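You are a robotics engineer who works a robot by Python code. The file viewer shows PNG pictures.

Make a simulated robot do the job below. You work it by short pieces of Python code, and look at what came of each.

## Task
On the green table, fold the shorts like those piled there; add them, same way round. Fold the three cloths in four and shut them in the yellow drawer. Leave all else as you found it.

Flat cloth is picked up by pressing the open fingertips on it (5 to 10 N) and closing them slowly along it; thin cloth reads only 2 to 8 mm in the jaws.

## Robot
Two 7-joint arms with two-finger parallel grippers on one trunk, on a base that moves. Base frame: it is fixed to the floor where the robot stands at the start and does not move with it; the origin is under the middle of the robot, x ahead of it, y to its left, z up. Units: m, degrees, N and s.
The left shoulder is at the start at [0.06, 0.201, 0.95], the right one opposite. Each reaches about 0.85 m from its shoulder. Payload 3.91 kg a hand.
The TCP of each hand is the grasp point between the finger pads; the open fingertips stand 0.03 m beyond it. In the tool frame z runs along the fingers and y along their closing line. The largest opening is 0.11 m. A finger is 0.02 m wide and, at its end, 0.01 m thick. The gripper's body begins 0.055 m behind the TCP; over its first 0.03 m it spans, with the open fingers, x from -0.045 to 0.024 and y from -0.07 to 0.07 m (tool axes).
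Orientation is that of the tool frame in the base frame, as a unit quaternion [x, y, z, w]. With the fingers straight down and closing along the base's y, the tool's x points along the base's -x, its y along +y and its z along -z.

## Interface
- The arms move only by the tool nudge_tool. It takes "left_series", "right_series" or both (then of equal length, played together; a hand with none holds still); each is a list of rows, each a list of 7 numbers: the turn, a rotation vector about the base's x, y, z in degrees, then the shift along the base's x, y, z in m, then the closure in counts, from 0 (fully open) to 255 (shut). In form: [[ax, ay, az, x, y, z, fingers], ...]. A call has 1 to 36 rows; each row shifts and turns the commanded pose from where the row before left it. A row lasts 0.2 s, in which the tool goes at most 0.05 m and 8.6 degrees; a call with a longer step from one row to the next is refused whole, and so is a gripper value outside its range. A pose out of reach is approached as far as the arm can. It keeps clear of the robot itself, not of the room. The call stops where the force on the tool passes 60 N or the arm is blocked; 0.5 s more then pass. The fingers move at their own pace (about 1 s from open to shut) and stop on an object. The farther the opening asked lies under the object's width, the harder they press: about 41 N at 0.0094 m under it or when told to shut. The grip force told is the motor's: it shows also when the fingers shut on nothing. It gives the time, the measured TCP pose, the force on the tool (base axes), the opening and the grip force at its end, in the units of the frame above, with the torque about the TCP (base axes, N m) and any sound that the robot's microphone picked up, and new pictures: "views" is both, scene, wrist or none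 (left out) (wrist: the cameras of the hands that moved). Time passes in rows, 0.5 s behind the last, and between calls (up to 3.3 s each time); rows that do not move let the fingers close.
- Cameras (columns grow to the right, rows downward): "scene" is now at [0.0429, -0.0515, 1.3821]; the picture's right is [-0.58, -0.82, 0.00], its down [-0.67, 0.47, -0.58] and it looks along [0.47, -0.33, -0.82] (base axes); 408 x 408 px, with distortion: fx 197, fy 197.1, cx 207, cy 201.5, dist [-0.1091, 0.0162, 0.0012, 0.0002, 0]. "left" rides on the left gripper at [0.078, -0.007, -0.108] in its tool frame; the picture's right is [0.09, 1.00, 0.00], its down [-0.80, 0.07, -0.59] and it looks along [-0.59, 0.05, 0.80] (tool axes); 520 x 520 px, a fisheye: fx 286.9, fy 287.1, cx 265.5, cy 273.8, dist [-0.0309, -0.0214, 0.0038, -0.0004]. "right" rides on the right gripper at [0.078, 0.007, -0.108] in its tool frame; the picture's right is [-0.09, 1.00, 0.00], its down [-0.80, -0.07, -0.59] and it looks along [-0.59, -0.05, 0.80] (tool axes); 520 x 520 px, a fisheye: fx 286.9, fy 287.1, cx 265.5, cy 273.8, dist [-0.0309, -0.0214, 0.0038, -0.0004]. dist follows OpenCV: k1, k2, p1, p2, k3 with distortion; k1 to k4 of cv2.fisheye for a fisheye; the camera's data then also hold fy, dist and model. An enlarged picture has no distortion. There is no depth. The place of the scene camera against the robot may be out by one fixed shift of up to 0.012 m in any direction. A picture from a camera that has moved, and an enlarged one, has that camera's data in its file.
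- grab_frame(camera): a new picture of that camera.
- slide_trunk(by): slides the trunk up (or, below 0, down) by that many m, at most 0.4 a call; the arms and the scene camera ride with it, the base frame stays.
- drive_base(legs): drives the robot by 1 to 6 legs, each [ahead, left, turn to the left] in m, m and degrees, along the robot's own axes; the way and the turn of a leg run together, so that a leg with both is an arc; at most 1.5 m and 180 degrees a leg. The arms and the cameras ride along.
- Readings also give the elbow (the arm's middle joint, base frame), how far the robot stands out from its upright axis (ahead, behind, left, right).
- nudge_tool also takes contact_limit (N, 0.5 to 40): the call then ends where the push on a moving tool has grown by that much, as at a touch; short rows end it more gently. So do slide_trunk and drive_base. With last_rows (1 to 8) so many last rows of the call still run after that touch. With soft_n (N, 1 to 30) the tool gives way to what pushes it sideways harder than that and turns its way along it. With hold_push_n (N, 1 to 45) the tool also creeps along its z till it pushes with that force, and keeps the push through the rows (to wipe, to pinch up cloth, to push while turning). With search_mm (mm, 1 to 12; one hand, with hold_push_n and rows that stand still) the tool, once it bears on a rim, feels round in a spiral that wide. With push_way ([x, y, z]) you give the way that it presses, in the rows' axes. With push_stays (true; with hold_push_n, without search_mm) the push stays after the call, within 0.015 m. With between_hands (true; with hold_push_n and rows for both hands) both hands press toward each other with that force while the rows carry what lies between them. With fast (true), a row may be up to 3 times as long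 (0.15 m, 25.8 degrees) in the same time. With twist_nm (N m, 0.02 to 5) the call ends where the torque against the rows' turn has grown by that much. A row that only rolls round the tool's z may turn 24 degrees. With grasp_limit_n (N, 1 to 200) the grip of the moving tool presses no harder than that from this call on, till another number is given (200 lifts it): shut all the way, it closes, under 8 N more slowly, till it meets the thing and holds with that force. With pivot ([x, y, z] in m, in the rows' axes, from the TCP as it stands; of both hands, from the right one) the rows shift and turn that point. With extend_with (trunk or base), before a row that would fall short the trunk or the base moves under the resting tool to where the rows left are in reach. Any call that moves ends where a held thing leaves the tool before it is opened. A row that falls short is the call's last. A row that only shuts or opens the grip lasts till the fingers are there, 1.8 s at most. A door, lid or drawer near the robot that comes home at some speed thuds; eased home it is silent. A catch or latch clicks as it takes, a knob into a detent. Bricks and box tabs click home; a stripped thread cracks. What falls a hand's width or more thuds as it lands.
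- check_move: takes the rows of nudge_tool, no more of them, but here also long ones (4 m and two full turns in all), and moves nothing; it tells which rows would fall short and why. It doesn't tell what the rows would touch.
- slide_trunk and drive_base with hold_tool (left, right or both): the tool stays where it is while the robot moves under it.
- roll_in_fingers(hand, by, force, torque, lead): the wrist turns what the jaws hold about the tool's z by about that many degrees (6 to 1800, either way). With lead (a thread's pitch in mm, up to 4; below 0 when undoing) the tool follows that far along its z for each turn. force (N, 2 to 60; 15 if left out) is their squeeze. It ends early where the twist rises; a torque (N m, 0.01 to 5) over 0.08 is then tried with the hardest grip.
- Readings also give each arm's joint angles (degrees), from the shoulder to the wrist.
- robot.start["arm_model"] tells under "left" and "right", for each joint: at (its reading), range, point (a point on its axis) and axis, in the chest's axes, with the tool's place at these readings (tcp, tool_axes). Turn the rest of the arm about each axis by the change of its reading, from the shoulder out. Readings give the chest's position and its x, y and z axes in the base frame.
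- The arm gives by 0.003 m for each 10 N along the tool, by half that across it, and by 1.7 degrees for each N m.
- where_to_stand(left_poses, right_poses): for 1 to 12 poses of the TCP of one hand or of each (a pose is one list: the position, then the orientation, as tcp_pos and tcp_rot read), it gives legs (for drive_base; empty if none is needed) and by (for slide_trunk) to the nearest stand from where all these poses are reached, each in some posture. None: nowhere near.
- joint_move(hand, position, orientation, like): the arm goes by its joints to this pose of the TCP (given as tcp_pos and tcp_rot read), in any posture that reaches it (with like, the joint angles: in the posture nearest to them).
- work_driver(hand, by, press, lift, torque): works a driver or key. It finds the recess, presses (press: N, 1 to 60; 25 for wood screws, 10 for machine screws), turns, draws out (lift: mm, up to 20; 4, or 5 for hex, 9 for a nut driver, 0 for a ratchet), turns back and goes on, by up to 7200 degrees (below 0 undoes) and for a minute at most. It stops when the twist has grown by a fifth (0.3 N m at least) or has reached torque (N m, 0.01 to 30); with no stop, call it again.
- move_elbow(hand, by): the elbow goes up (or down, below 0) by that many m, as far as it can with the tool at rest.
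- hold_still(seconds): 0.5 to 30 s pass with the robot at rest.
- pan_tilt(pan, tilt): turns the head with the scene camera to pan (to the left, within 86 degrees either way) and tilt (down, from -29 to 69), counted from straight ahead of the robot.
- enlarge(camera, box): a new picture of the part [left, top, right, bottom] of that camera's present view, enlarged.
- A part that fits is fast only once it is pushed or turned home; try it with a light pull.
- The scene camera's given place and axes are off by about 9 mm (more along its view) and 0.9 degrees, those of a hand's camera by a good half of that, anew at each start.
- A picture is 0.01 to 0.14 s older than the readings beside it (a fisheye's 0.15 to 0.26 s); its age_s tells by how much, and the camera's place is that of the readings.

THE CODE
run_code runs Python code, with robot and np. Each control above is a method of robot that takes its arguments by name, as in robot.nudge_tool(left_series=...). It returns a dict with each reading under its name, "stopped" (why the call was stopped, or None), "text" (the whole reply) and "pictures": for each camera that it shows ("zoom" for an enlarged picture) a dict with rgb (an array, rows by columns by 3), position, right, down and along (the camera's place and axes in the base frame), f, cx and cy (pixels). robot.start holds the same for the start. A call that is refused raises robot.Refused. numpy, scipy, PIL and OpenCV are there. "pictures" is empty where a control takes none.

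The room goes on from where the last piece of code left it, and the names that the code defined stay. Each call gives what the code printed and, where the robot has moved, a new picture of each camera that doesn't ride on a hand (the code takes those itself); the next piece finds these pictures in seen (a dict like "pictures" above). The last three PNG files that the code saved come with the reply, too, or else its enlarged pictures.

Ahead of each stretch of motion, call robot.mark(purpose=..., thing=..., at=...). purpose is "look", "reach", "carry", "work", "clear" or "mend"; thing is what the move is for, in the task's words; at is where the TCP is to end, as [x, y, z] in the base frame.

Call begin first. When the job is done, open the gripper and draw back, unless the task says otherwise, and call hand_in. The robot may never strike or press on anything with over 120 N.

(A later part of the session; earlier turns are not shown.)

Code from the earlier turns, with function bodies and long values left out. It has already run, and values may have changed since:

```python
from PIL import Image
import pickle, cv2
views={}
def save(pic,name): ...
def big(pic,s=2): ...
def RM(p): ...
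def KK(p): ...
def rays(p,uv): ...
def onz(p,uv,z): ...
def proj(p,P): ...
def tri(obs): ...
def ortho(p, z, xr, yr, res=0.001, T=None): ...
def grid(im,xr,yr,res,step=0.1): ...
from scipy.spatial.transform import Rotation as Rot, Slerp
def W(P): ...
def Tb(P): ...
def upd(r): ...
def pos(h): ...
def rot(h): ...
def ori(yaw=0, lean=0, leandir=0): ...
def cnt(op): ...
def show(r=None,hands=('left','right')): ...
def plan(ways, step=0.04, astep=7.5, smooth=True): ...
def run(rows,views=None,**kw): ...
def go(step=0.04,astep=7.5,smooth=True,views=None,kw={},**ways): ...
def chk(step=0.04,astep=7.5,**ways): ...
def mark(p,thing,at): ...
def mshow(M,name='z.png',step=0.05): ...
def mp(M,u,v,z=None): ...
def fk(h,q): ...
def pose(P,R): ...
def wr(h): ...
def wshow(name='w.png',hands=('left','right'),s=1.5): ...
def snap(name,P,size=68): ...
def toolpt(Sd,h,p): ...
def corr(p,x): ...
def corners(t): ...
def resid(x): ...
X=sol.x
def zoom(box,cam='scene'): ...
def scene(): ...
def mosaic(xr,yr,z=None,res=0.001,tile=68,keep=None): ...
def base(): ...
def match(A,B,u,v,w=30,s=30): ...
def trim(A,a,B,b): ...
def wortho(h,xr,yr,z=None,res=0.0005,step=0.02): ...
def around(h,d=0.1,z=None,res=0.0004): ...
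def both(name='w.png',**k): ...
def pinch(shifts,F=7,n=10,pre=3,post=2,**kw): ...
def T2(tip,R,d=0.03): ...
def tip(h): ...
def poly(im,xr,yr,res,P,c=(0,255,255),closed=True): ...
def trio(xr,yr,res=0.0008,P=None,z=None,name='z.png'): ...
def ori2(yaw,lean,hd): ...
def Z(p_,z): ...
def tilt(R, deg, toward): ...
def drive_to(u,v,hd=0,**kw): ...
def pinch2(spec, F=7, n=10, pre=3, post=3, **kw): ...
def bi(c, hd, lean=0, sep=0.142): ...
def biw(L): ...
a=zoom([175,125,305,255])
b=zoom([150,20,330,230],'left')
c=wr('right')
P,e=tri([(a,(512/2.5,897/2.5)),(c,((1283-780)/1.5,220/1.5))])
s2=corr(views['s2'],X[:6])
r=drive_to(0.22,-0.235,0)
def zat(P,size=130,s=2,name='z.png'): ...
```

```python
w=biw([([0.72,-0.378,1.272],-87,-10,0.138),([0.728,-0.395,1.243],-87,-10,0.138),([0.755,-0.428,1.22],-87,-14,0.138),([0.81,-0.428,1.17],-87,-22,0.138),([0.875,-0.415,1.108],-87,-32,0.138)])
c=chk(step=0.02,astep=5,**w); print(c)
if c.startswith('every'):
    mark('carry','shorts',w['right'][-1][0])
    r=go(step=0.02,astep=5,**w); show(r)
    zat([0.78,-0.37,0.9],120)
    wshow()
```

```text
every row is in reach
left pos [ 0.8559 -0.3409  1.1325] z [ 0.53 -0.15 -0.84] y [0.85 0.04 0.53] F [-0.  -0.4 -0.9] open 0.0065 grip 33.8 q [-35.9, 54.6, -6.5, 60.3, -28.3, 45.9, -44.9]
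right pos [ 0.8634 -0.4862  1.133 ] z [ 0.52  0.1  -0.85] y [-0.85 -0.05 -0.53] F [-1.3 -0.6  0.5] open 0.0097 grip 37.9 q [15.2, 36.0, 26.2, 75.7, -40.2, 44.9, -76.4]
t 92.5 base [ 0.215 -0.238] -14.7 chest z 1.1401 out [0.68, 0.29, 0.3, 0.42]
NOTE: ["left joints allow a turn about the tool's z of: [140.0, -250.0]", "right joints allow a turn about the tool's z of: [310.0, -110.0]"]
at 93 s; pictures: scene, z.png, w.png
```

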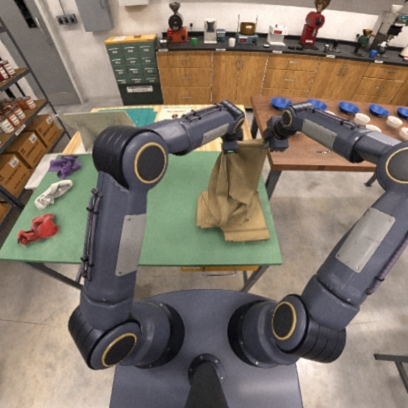

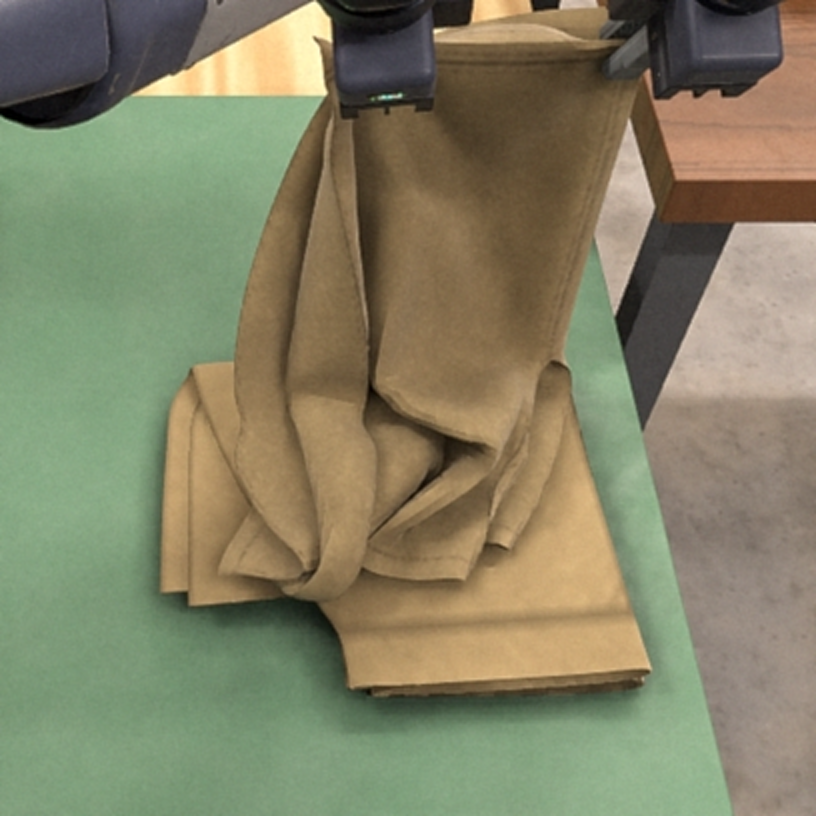

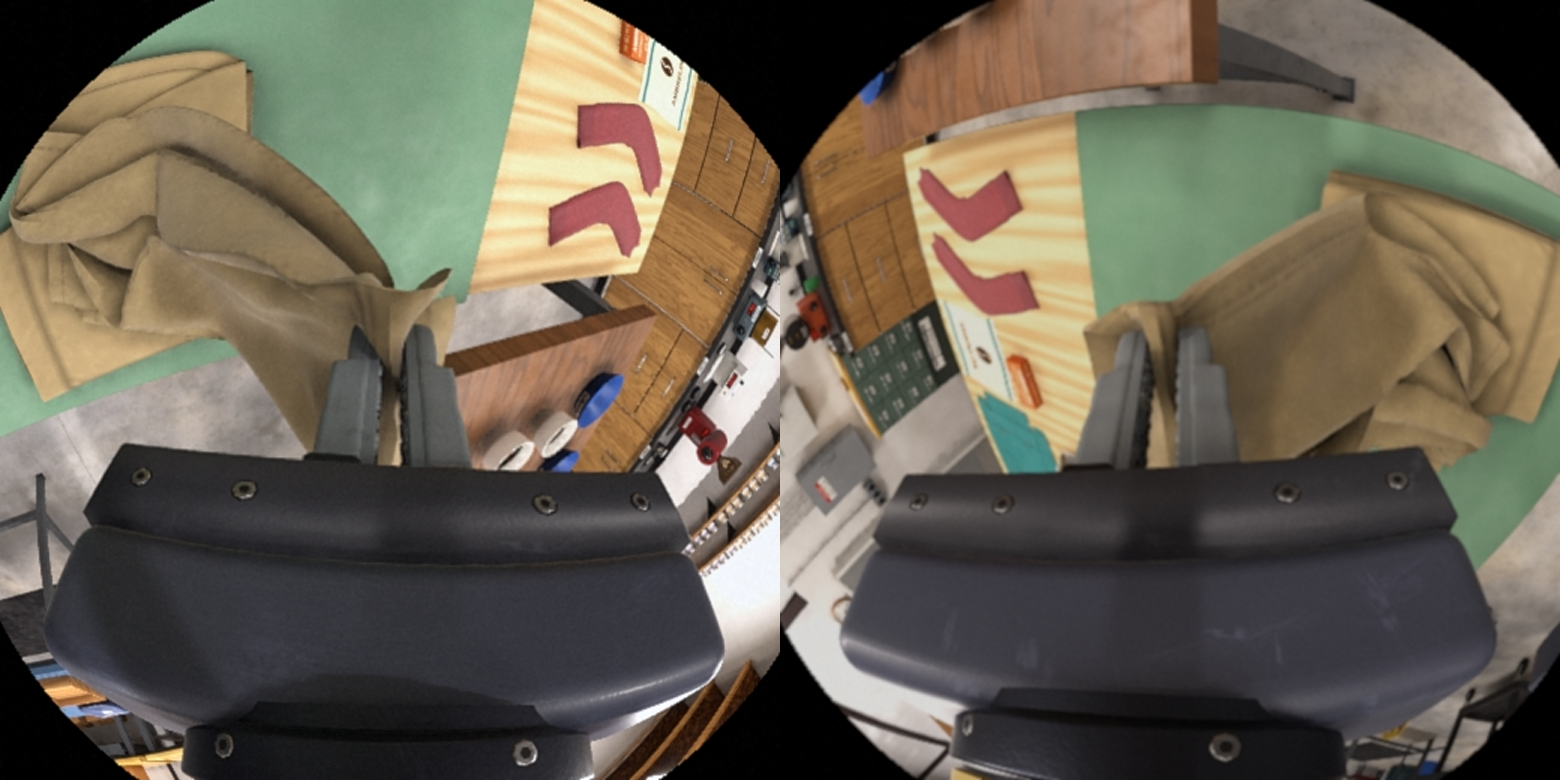

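```python
def bi(c,hd,lean=0,sep=0.138,roll=0):
    Rz=Rot.from_euler('z',hd,degrees=True)*Rot.from_euler('y',-roll,degrees=True); e=Rz.apply([1,0,0]); c=np.array(c,float)
    return (T2(c-e*sep/2,Rz*tilt(ori(0,10,0),lean,-90)),T2(c+e*sep/2,Rz*tilt(ori(180,4,180),lean,-90)))
w=biw([([0.79,-0.40,1.24],-87,-12,0.138,0),([0.70,-0.37,1.285],-88,-5,0.138,5),([0.58,-0.32,1.27],-89,0,0.138,10),([0.495,-0.29,1.19],-90,0,0.138,12),([0.485,-0.28,0.93],-90,0,0.138,12)])
c=chk(step=0.03,astep=5,**w); print(c)
```

```text
every row is in reach
at 93 s; pictures: scene
```

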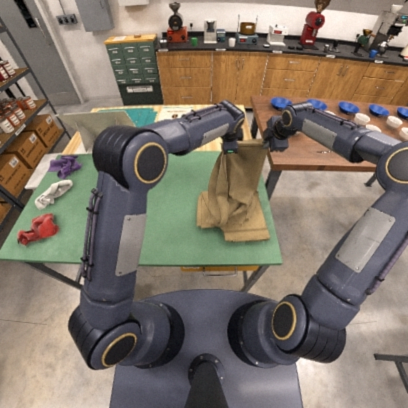

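```python
w=biw([([0.79,-0.40,1.24],-87,-12,0.138,0),([0.70,-0.37,1.285],-88,-5,0.138,5),([0.58,-0.32,1.28],-89,0,0.138,10),([0.495,-0.29,1.23],-90,0,0.138,12),([0.487,-0.285,1.10],-90,0,0.138,12)])
mark('mend','shorts',w['right'][-1][0])
r=go(step=0.03,astep=5,**w); show(r)
zat([0.5,-0.29,0.95],170)
wshow()
```

```text
left pos [ 0.4874 -0.2065  1.1138] z [ 0.   -0.37 -0.93] y [1. 0. 0.] F [ 0.2 -1.1 -1.2] open 0.0062 grip 33.0 q [-28.1, 3.5, 5.8, 129.5, 1.1, 45.4, -55.6]
right pos [ 0.4871 -0.3488  1.1444] z [ 0.01 -0.14 -0.99] y [-1.    0.   -0.01] F [-0.4  0.7 -1.6] open 0.0097 grip 37.8 q [-10.1, 6.4, 34.1, 120.9, -24.5, 75.7, -35.8]
t 98.2 base [ 0.215 -0.238] -14.7 chest z 1.1397 out [0.33, 0.29, 0.38, 0.39]
NOTE: ["left joints allow a turn about the tool's z of: [110.0, -230.0]", "right joints allow a turn about the tool's z of: [210.0, -140.0]"]
at 99 s; pictures: scene, z.png, w.png
```

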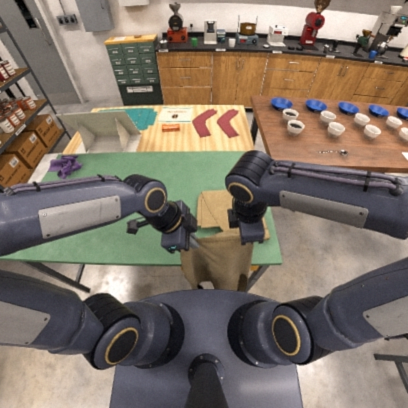

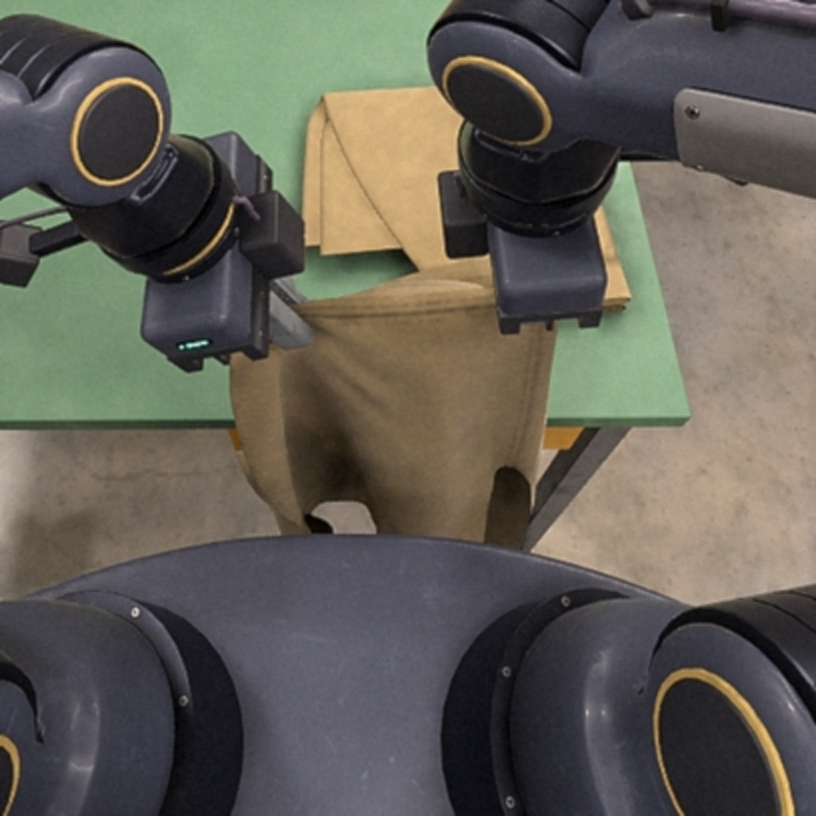

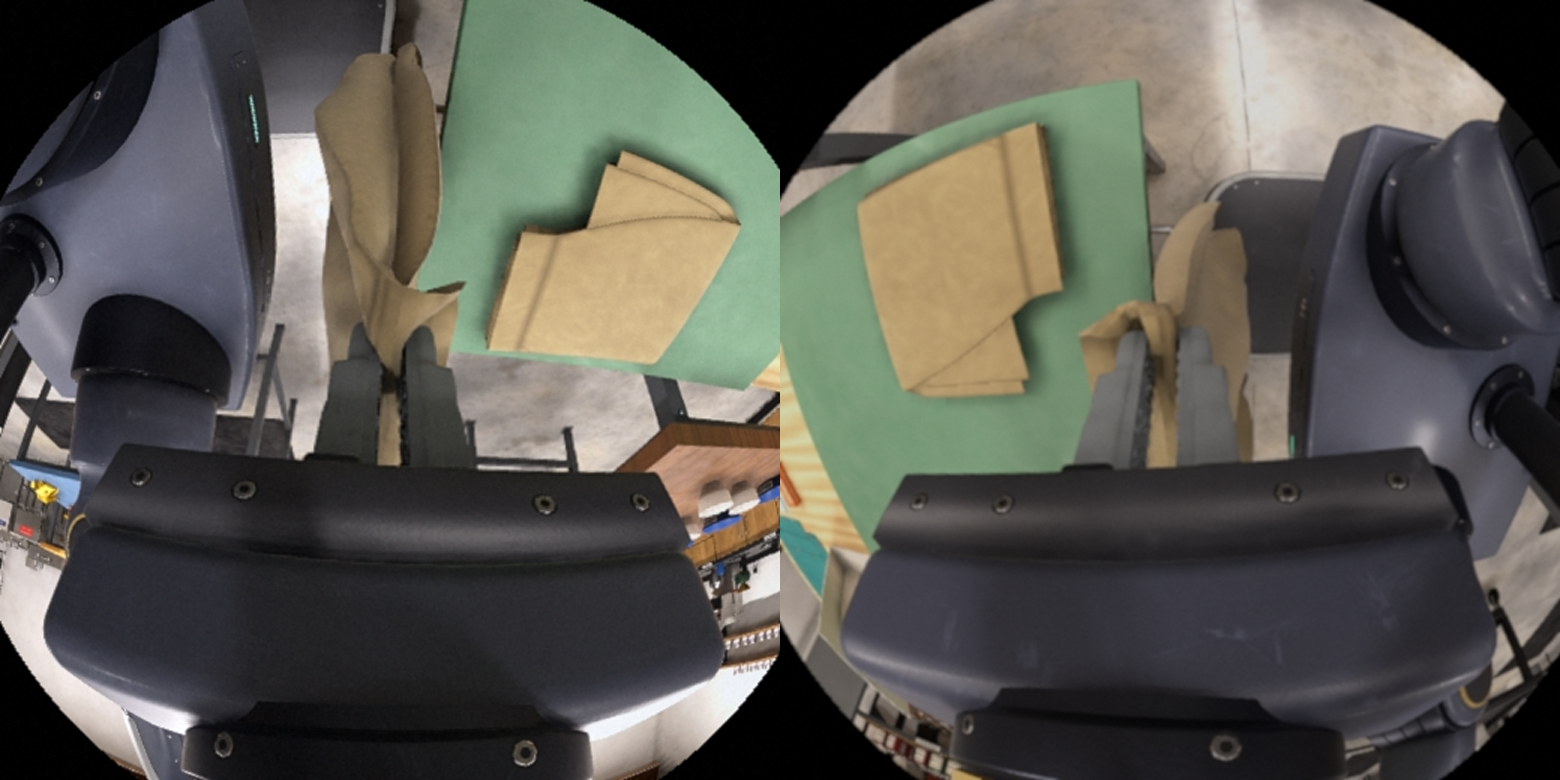

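```python
w=biw([([0.487,-0.275,0.875],-90,0,0.138,8),([0.505,-0.275,0.84],-89,3,0.138,2),([0.57,-0.29,0.838],-88,5,0.138,0),([0.615,-0.305,0.852],-87,5,0.138,0),([0.72,-0.335,0.852],-87,3,0.138,0)])
c=chk(step=0.025,astep=5,**w); print(c)
if c.startswith('every'):
    mark('mend','shorts',w['right'][-1][0])
    r=go(step=[0.035,0.02,0.015,0.015,0.015],astep=5,**w); show(r)
    zat([0.6,-0.3,0.82],130)
    wshow()
```

```text
every row is in reach
left pos [ 0.7179 -0.2615  0.882 ] z [-0.05 -0.17 -0.98] y [ 1.    0.05 -0.06] F [-1.9 -0.2  0.4] open 0.0062 grip 33.4 q [-23.4, 64.0, -7.9, 83.5, -2.2, 38.3, -63.9]
right pos [ 0.7253 -0.4063  0.8815] z [-0.06  0.07 -1.  ] y [-1.   -0.05  0.06] F [-0.9  0.7 -0.1] open 0.0097 grip 38.3 q [15.3, 58.6, 25.1, 88.3, -50.3, 52.1, -56.9]
t 106.5 base [ 0.215 -0.238] -14.7 chest z 1.1398 out [0.58, 0.29, 0.29, 0.41]
NOTE: ["left joints allow a turn about the tool's z of: [140.0, -280.0]", "right joints allow a turn about the tool's z of: [300.0, -120.0]"]
at 107 s; pictures: scene, z.png, w.png
```

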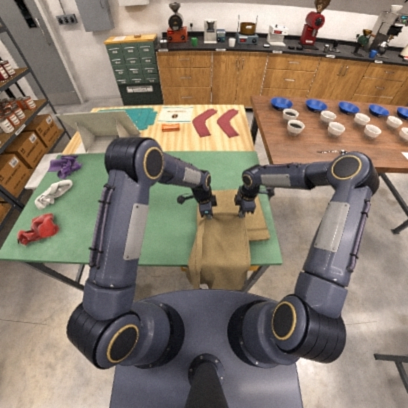

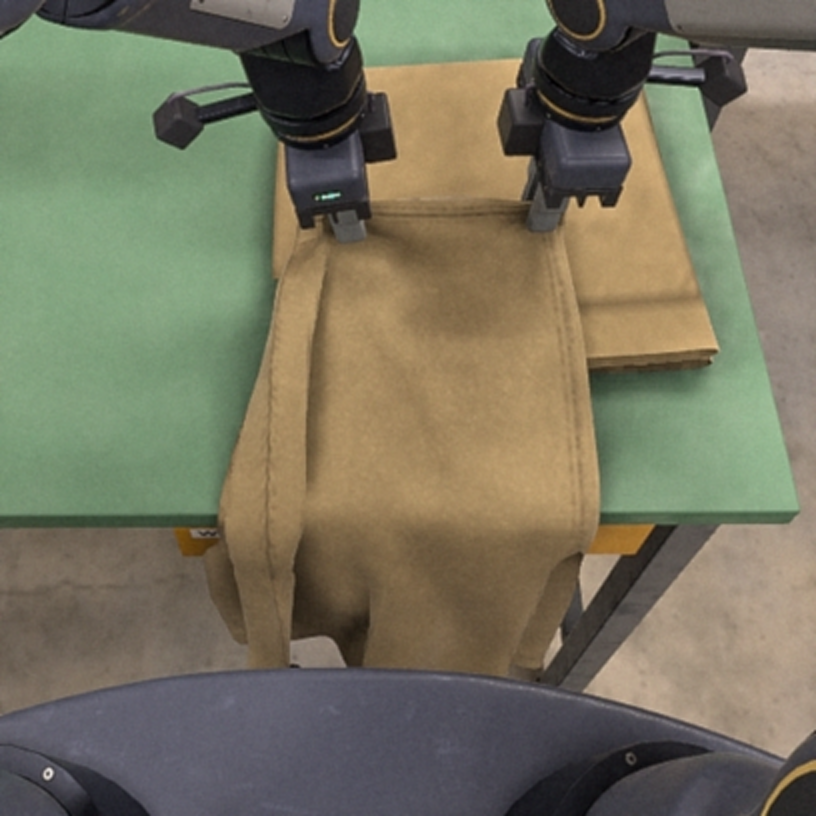

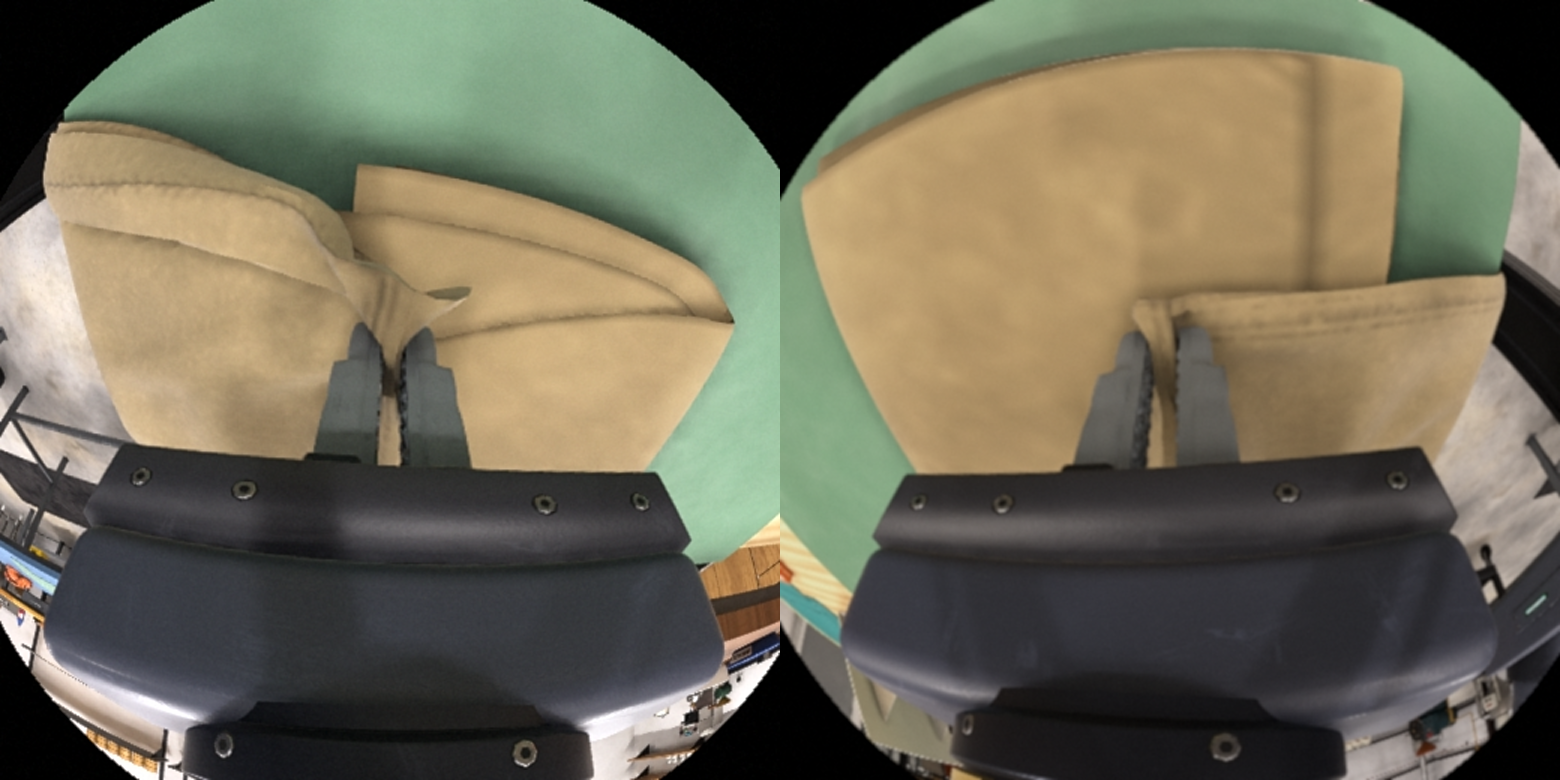

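```python
w=biw([([0.80,-0.36,0.852],-87,-5,0.138,0),([0.90,-0.385,0.855],-87,-22,0.138,0)])
c=chk(step=0.02,astep=5,**w); print(c)
if c.startswith('every'):
    mark('mend','shorts',w['right'][-1][0])
    r=go(step=0.016,astep=5,**w); show(r)
    zat([0.7,-0.35,0.82],120)
```

```text
every row is in reach
left pos [ 0.885  -0.3119  0.8821] z [ 0.38 -0.16 -0.91] y [0.93 0.05 0.37] F [-1.  -0.  -0.7] open 0.0059 grip 31.7 q [-26.2, 79.4, -14.3, 53.6, -8.6, 31.0, -59.5]
right pos [ 0.892  -0.4563  0.8832] z [ 0.37  0.09 -0.92] y [-0.92 -0.05 -0.38] F [-1.2 -0.5  0.6] open 0.0097 grip 37.8 q [16.7, 66.5, 23.7, 66.0, -56.9, 36.6, -66.7]
t 109.6 base [ 0.215 -0.238] -14.7 chest z 1.1399 out [0.71, 0.29, 0.29, 0.41]
NOTE: ["left joints allow a turn about the tool's z of: [130.0, -260.0]", "right joints allow a turn about the tool's z of: [300.0, -110.0]"]
at 110 s; pictures: scene, z.png
```

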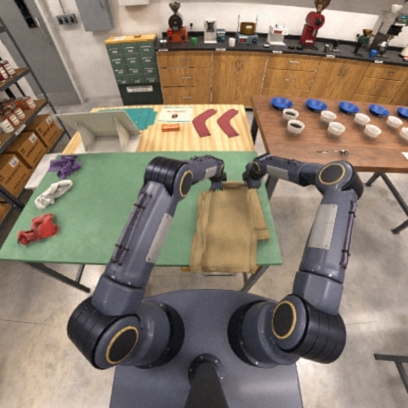

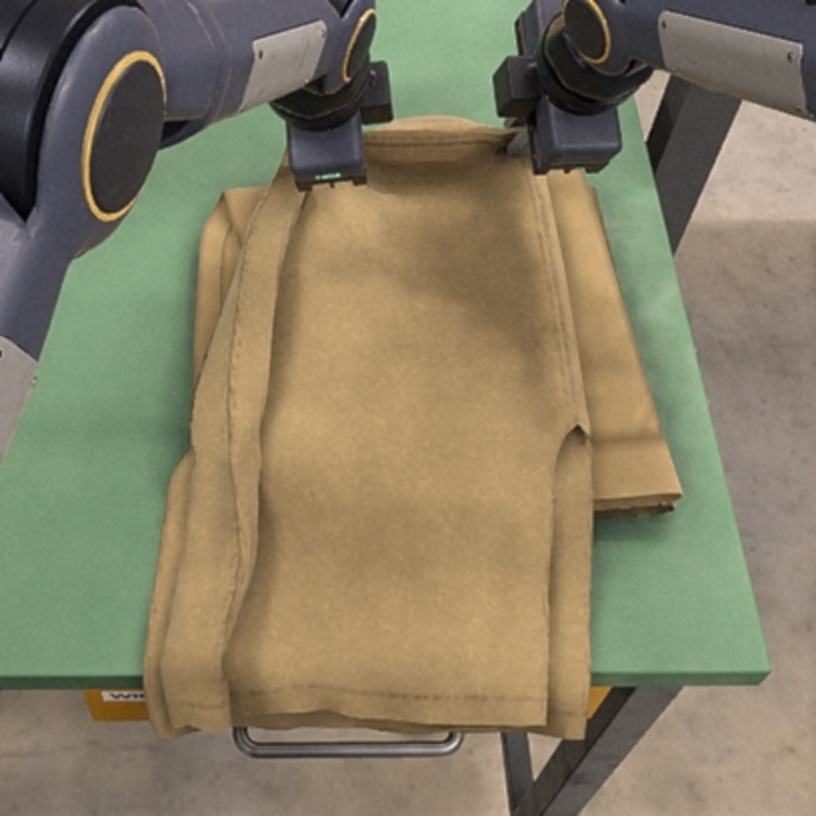

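```python
PILE=np.array([(0.892,-0.503),(0.625,-0.517),(0.616,-0.326),(0.655,-0.322),(0.69,-0.307),(0.682,-0.229),(0.878,-0.2295)])
M=mosaic((0.45,1.0),(-0.6,-0.1),0.828,0.0006,keep='last'); poly(M['im'],M['xr'],M['yr'],M['res'],PILE); mshow(M)
mark('mend','shorts',pos('right'))
r=drive_to(0.42,-0.175,0,hold_tool='both'); show(r)
```

```text
left pos [ 0.8855 -0.3144  0.8821] z [ 0.38 -0.16 -0.91] y [0.93 0.05 0.37] F [-0.6  0.3 -0.2] open 0.0059 grip 32.0 q [-56.7, 71.8, -25.5, 93.6, 3.5, 9.0, -45.3]
right pos [ 0.8928 -0.4593  0.8833] z [ 0.38  0.09 -0.92] y [-0.92 -0.05 -0.38] F [-1.1 -0.5  0.7] open 0.0097 grip 37.8 q [13.2, 42.0, -5.2, 113.8, -106.7, 3.1, -9.2]
t 119.9 base [ 0.422 -0.177] -14.6 chest z 1.1404 out [0.51, 0.29, 0.3, 0.4]
at 120 s; pictures: scene, z.png
```

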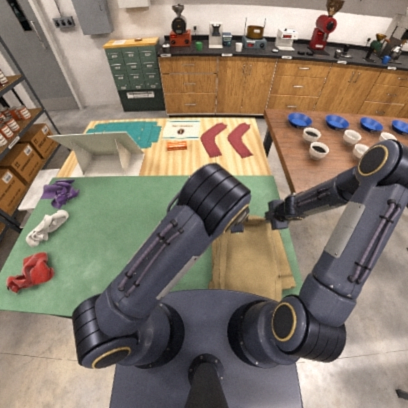

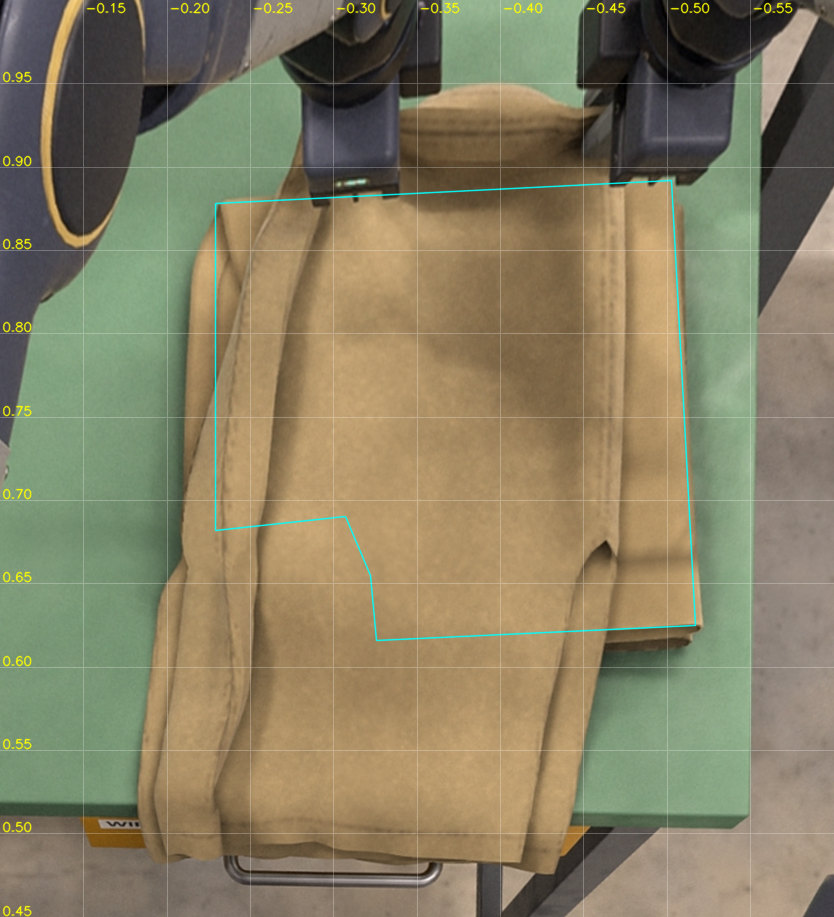

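```python
w=biw([([0.96,-0.425,0.853],-85,-20,0.138,0),([1.03,-0.432,0.845],-85,-20,0.138,0),([1.082,-0.418,0.832],-86,-22,0.138,0)])
c=chk(step=0.016,astep=5,**w); print(c)
if c.startswith('every'):
    mark('carry','shorts',w['right'][-1][0])
    r=go(step=0.016,astep=5,**w); show(r)
    M=mosaic((0.58,1.2),(-0.6,-0.1),0.832,0.0006,keep='last'); poly(M['im'],M['xr'],M['yr'],M['res'],PILE); mshow(M)
    wshow()
```

```text
every row is in reach
left pos [ 1.0654 -0.3452  0.8598] z [ 0.37 -0.14 -0.92] y [0.93 0.07 0.37] F [-1.4 -0.3 -0.4] open 0.0059 grip 31.6 q [-36.4, 90.9, -22.8, 40.7, 0.5, 37.2, -51.7]
right pos [ 1.0747 -0.4893  0.8588] z [ 0.37  0.09 -0.93] y [-0.93 -0.07 -0.37] F [-1.4 -0.2  0.8] open 0.0097 grip 37.9 q [-7.6, 71.6, -45.9, 67.1, -121.4, -36.1, 33.3]
t 123.0 base [ 0.422 -0.177] -14.6 chest z 1.1404 out [0.69, 0.29, 0.3, 0.41]
NOTE: ["left joints allow a turn about the tool's z of: [140.0, -240.0]", "right joints allow a turn about the tool's z of: [140.0, -230.0]"]
at 123 s; pictures: scene, z.png, w.png
```

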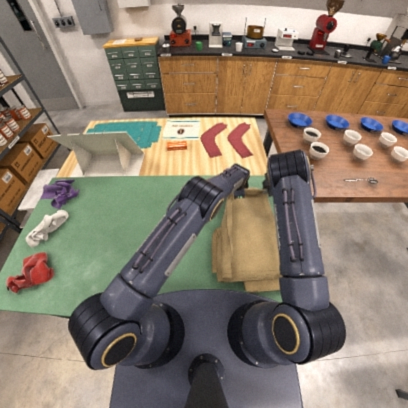

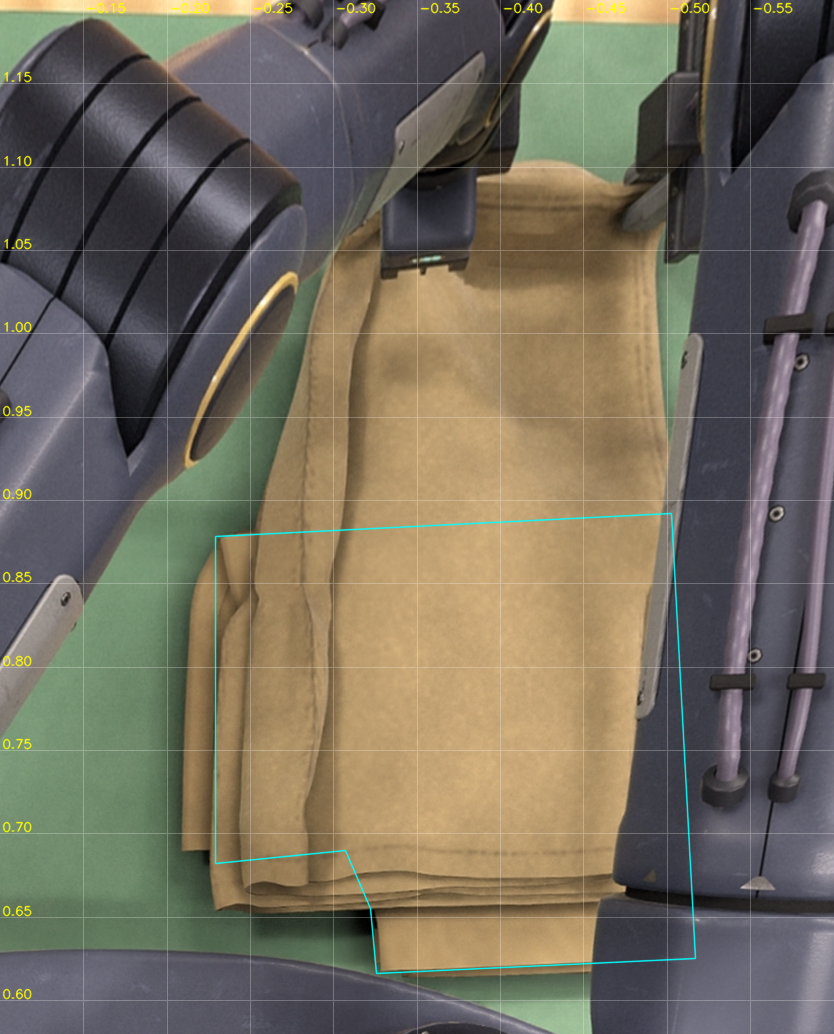

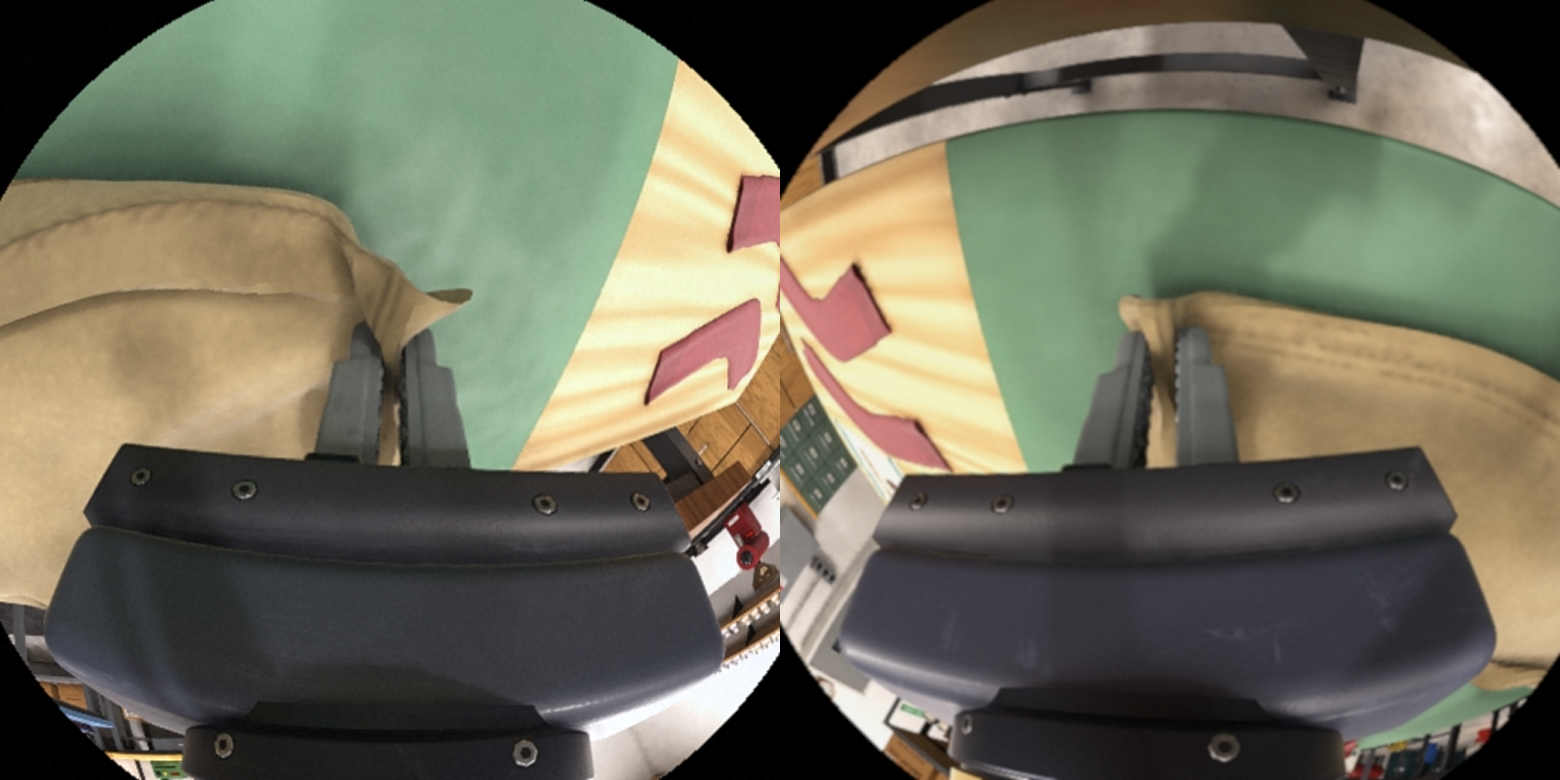

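```python
q2=corr(views['tc2'],X[:6]); print(Tb(onz(q2,[(1157-816,277)],0.8)),Tb(onz(q2,[(1157-816,277)],0.85)),Tb(onz(q2,[(1157-816,277)],0.9)))
q=zoom([255,100,360,205]); Image.fromarray(big(q,2)).save('z.png'); views['bt']=q
print(Tb(views['wright']['position']))
```

```text
[[ 1.1022734  -0.69735084  0.8       ]] [[ 1.04733401 -0.65119067  0.85      ]] [[ 0.99239463 -0.60503049  0.9       ]]
[ 1.0362227  -0.57611677  0.9514    ]
at 123 s; pictures: z.png
```

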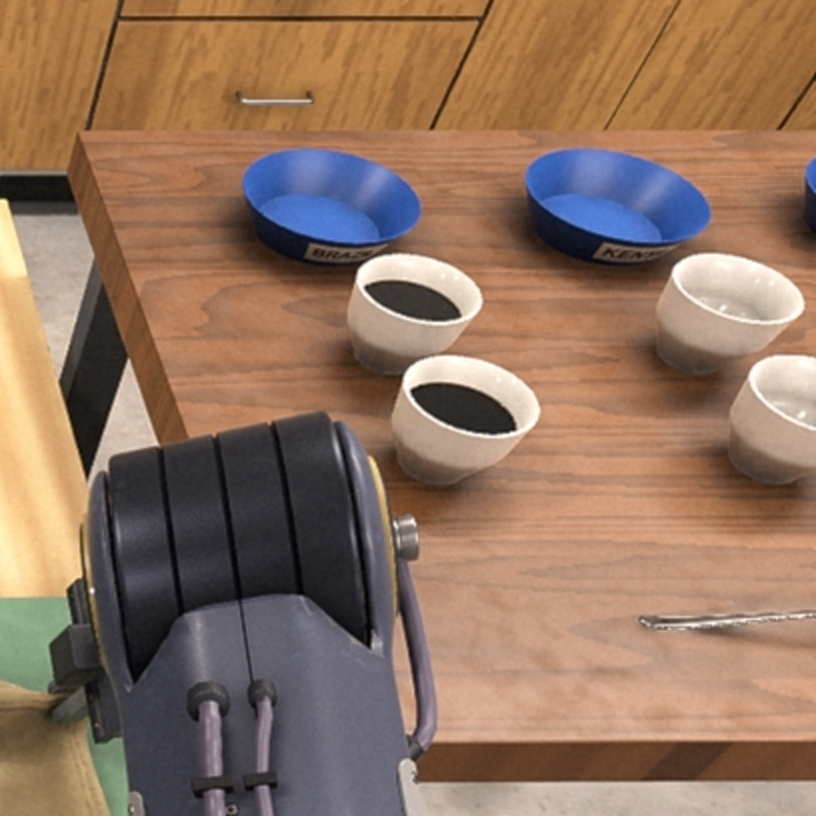

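```python
for z in (0.86,0.88,0.9,0.92,0.94):
    print(z,Tb(onz(q2,[(1157-816,277)],z)).round(3),Tb(onz(q,[(440/2,742/2),(185/2,435/2),(78/2,132/2)],z)).round(3).tolist())
```

```text
0.86 [[ 1.036 -0.642  0.86 ]] [[1.016, -0.725, 0.86], [1.34, -0.631, 0.86], [1.822, -0.641, 0.86]]
0.88 [[ 1.014 -0.623  0.88 ]] [[1.001, -0.71, 0.88], [1.316, -0.618, 0.88], [1.785, -0.628, 0.88]]
0.9 [[ 0.992 -0.605  0.9  ]] [[0.986, -0.695, 0.9], [1.292, -0.606, 0.9], [1.747, -0.615, 0.9]]
0.92 [[ 0.97  -0.587  0.92 ]] [[0.971, -0.68, 0.92], [1.268, -0.594, 0.92], [1.71, -0.603, 0.92]]
0.94 [[ 0.948 -0.568  0.94 ]] [[0.956, -0.665, 0.94], [1.244, -0.581, 0.94], [1.673, -0.59, 0.94]]
at 123 s; pictures: none, as the robot has not moved
```

```python
RLn=Rot.from_euler('z',-86,degrees=True)*tilt(ori(0,10,0),-22,-90); RRn=rot('right')
mark('carry','shorts',[1.095,-0.482,0.865])
r=go(left=[T2([1.098,-0.342,0.826],RLn),T2([1.10,-0.342,0.816],RLn)],right=[T2([1.108,-0.479,0.838],RRn),T2([1.108,-0.479,0.838],RRn)],step=0.012); show(r)
pl=pos('left'); RS=ori(-90,4,-90)
wl=[(pl,None,215),(pl+[0.004,0,0.002],None,170),(pl+[0.008,0.01,0.05],None,120),T2([0.95,-0.31,0.91],tilt(RS,8,0))+(60,),T2([0.795,-0.335,0.895],RS)+(30,),T2([0.795,-0.335,0.855],RS)]
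c=chk(left=wl); print(c)
if c.startswith('every'):
    mark('mend','shorts',wl[-1][0])
    r=run(plan(dict(left=wl[:2]),smooth=False)); r=go(left=wl[2:],step=0.035); show(r)
    Image.fromarray(np.hstack([around('left',d=0.15,z=0.835,res=0.0004),cv2.resize(views['wleft']['rgb'],(750,750))])[:750]).save('w.png') if False else None
    im=around('left',d=0.15,z=0.835,res=0.0004); Image.fromarray(np.hstack([im,cv2.resize(views['wleft']['rgb'],(im.shape[0],im.shape[0]))])).save('w.png')
```

```text
left pos [ 1.0888 -0.3369  0.8444] z [ 0.39 -0.16 -0.91] y [0.92 0.06 0.38] F [-1.  -0.5  2. ] open 0.0059 grip 32.2 q [-32.3, 95.0, -21.9, 33.0, 0.1, 38.5, -54.3]
right pos [ 1.0972 -0.4811  0.8656] z [ 0.37  0.09 -0.93] y [-0.93 -0.07 -0.37] F [-1.3  0.2  0.1] open 0.0097 grip 38.4 q [-8.0, 74.2, -48.3, 60.8, -122.8, -39.6, 39.0]
t 124.5 base [ 0.422 -0.177] -14.6 chest z 1.1404 out [0.72, 0.29, 0.3, 0.4]
NOTE: ["left joints allow a turn about the tool's z of: [130.0, -240.0]", "right joints allow a turn about the tool's z of: [130.0, -230.0]"]
every row is in reach
left pos [ 0.7942 -0.3323  0.8854] z [-0.   -0.07 -1.  ] y [ 1. -0. -0.] F [-0.1 -0.   0.1] open 0.098 grip 0.0 q [-53.5, 68.8, -14.1, 90.4, 4.1, 33.2, -45.5]
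right pos [ 1.0972 -0.4817  0.866 ] z [ 0.36  0.09 -0.93] y [-0.93 -0.07 -0.37] F [-1.3 -0.5  0.6] open 0.0097 grip 38.0 q [-8.0, 74.3, -48.3, 60.6, -122.9, -39.7, 39.1]
t 129.7 base [ 0.422 -0.177] -14.6 chest z 1.1405 out [0.72, 0.29, 0.3, 0.4]
NOTE: ["left joints allow a turn about the tool's z of: [170.0, -170.0]"]
at 130 s; pictures: scene, w.png
```

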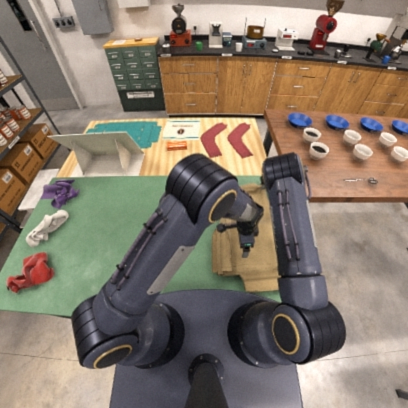

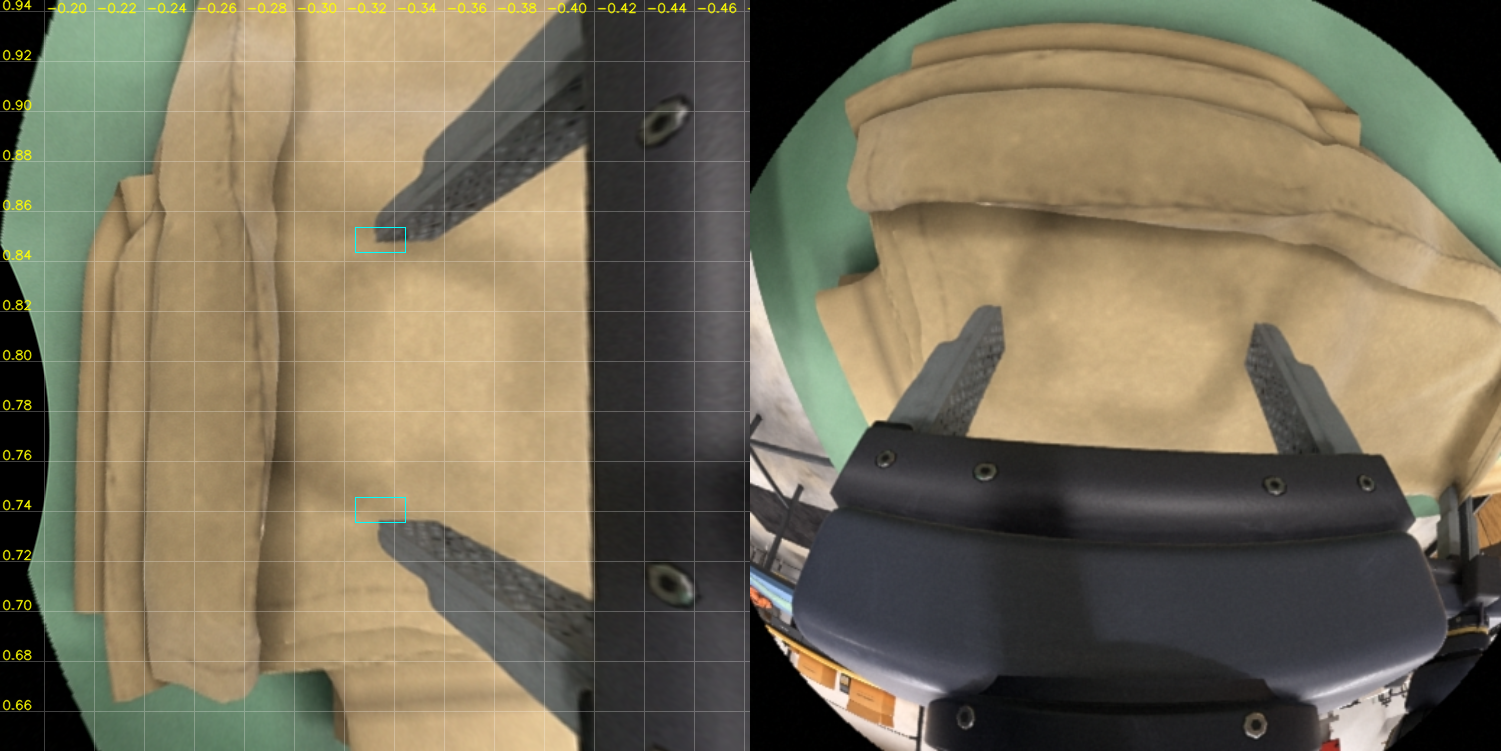

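```python
mark('mend','shorts',[0.795,-0.325,0.865])
r=go(left=[T2([0.795,-0.328,0.845],RS),T2([0.795,-0.328,0.824],RS)],step=[0.01,0.004],smooth=False,kw=dict(contact_limit=2)); show(r,('left',)); t=tip('left'); print(t)
if r['stopped']:
    z=t[2]+0.002
    wl=[T2([0.795,-0.324,z],RS),T2([0.795,-0.27,z-0.001],RS),T2([0.795,-0.175,z-0.003],RS),T2([0.80,-0.15,z+0.04],RS)]
    mark('mend','shorts',wl[-1][0])
    r=go(left=wl,step=[0.008,0.013,0.013,0.025],smooth=False); show(r,('left',))
    M=mosaic((0.58,1.2),(-0.6,-0.1),0.832,0.0006,keep='last'); poly(M['im'],M['xr'],M['yr'],M['res'],PILE); mshow(M)
    wshow()
```

```text
STOPPED: stopped in row 6 (left hand): the force on the tool changed by as much as was asked; the commanded pose now lies on the row's line, as far along as the tool got
left pos [ 0.7951 -0.3259  0.8683] z [-0.   -0.06 -1.  ] y [ 1. -0. -0.] F [-0.   0.1  1.4] open 0.0969 grip 0.0 q [-52.4, 70.6, -13.9, 90.5, 3.7, 31.3, -45.9]
t 131.5 base [ 0.422 -0.177] -14.6 chest z 1.1405 out [0.72, 0.29, 0.3, 0.4]
NOTE: ["left joints allow a turn about the tool's z of: [170.0, -200.0]", "stopped in row 6 (left hand): the force on the tool changed by as much as was asked; the commanded pose now lies on the row's line, as far along as the tool got"]
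[ 0.79507357 -0.32781172  0.83836227]
left pos [ 0.7999 -0.149   0.9097] z [ 0.01 -0.07 -1.  ] y [1.   0.01 0.01] F [-0.2  0.3 -0.1] open 0.0969 grip 0.0 q [-36.5, 49.8, -16.6, 115.6, -5.2, 22.2, -58.7]
t 135.8 base [ 0.422 -0.177] -14.6 chest z 1.1405 out [0.72, 0.29, 0.3, 0.4]
NOTE: ["left joints allow a turn about the tool's z of: [160.0, -290.0]"]
at 136 s; pictures: scene, z.png, w.png
```

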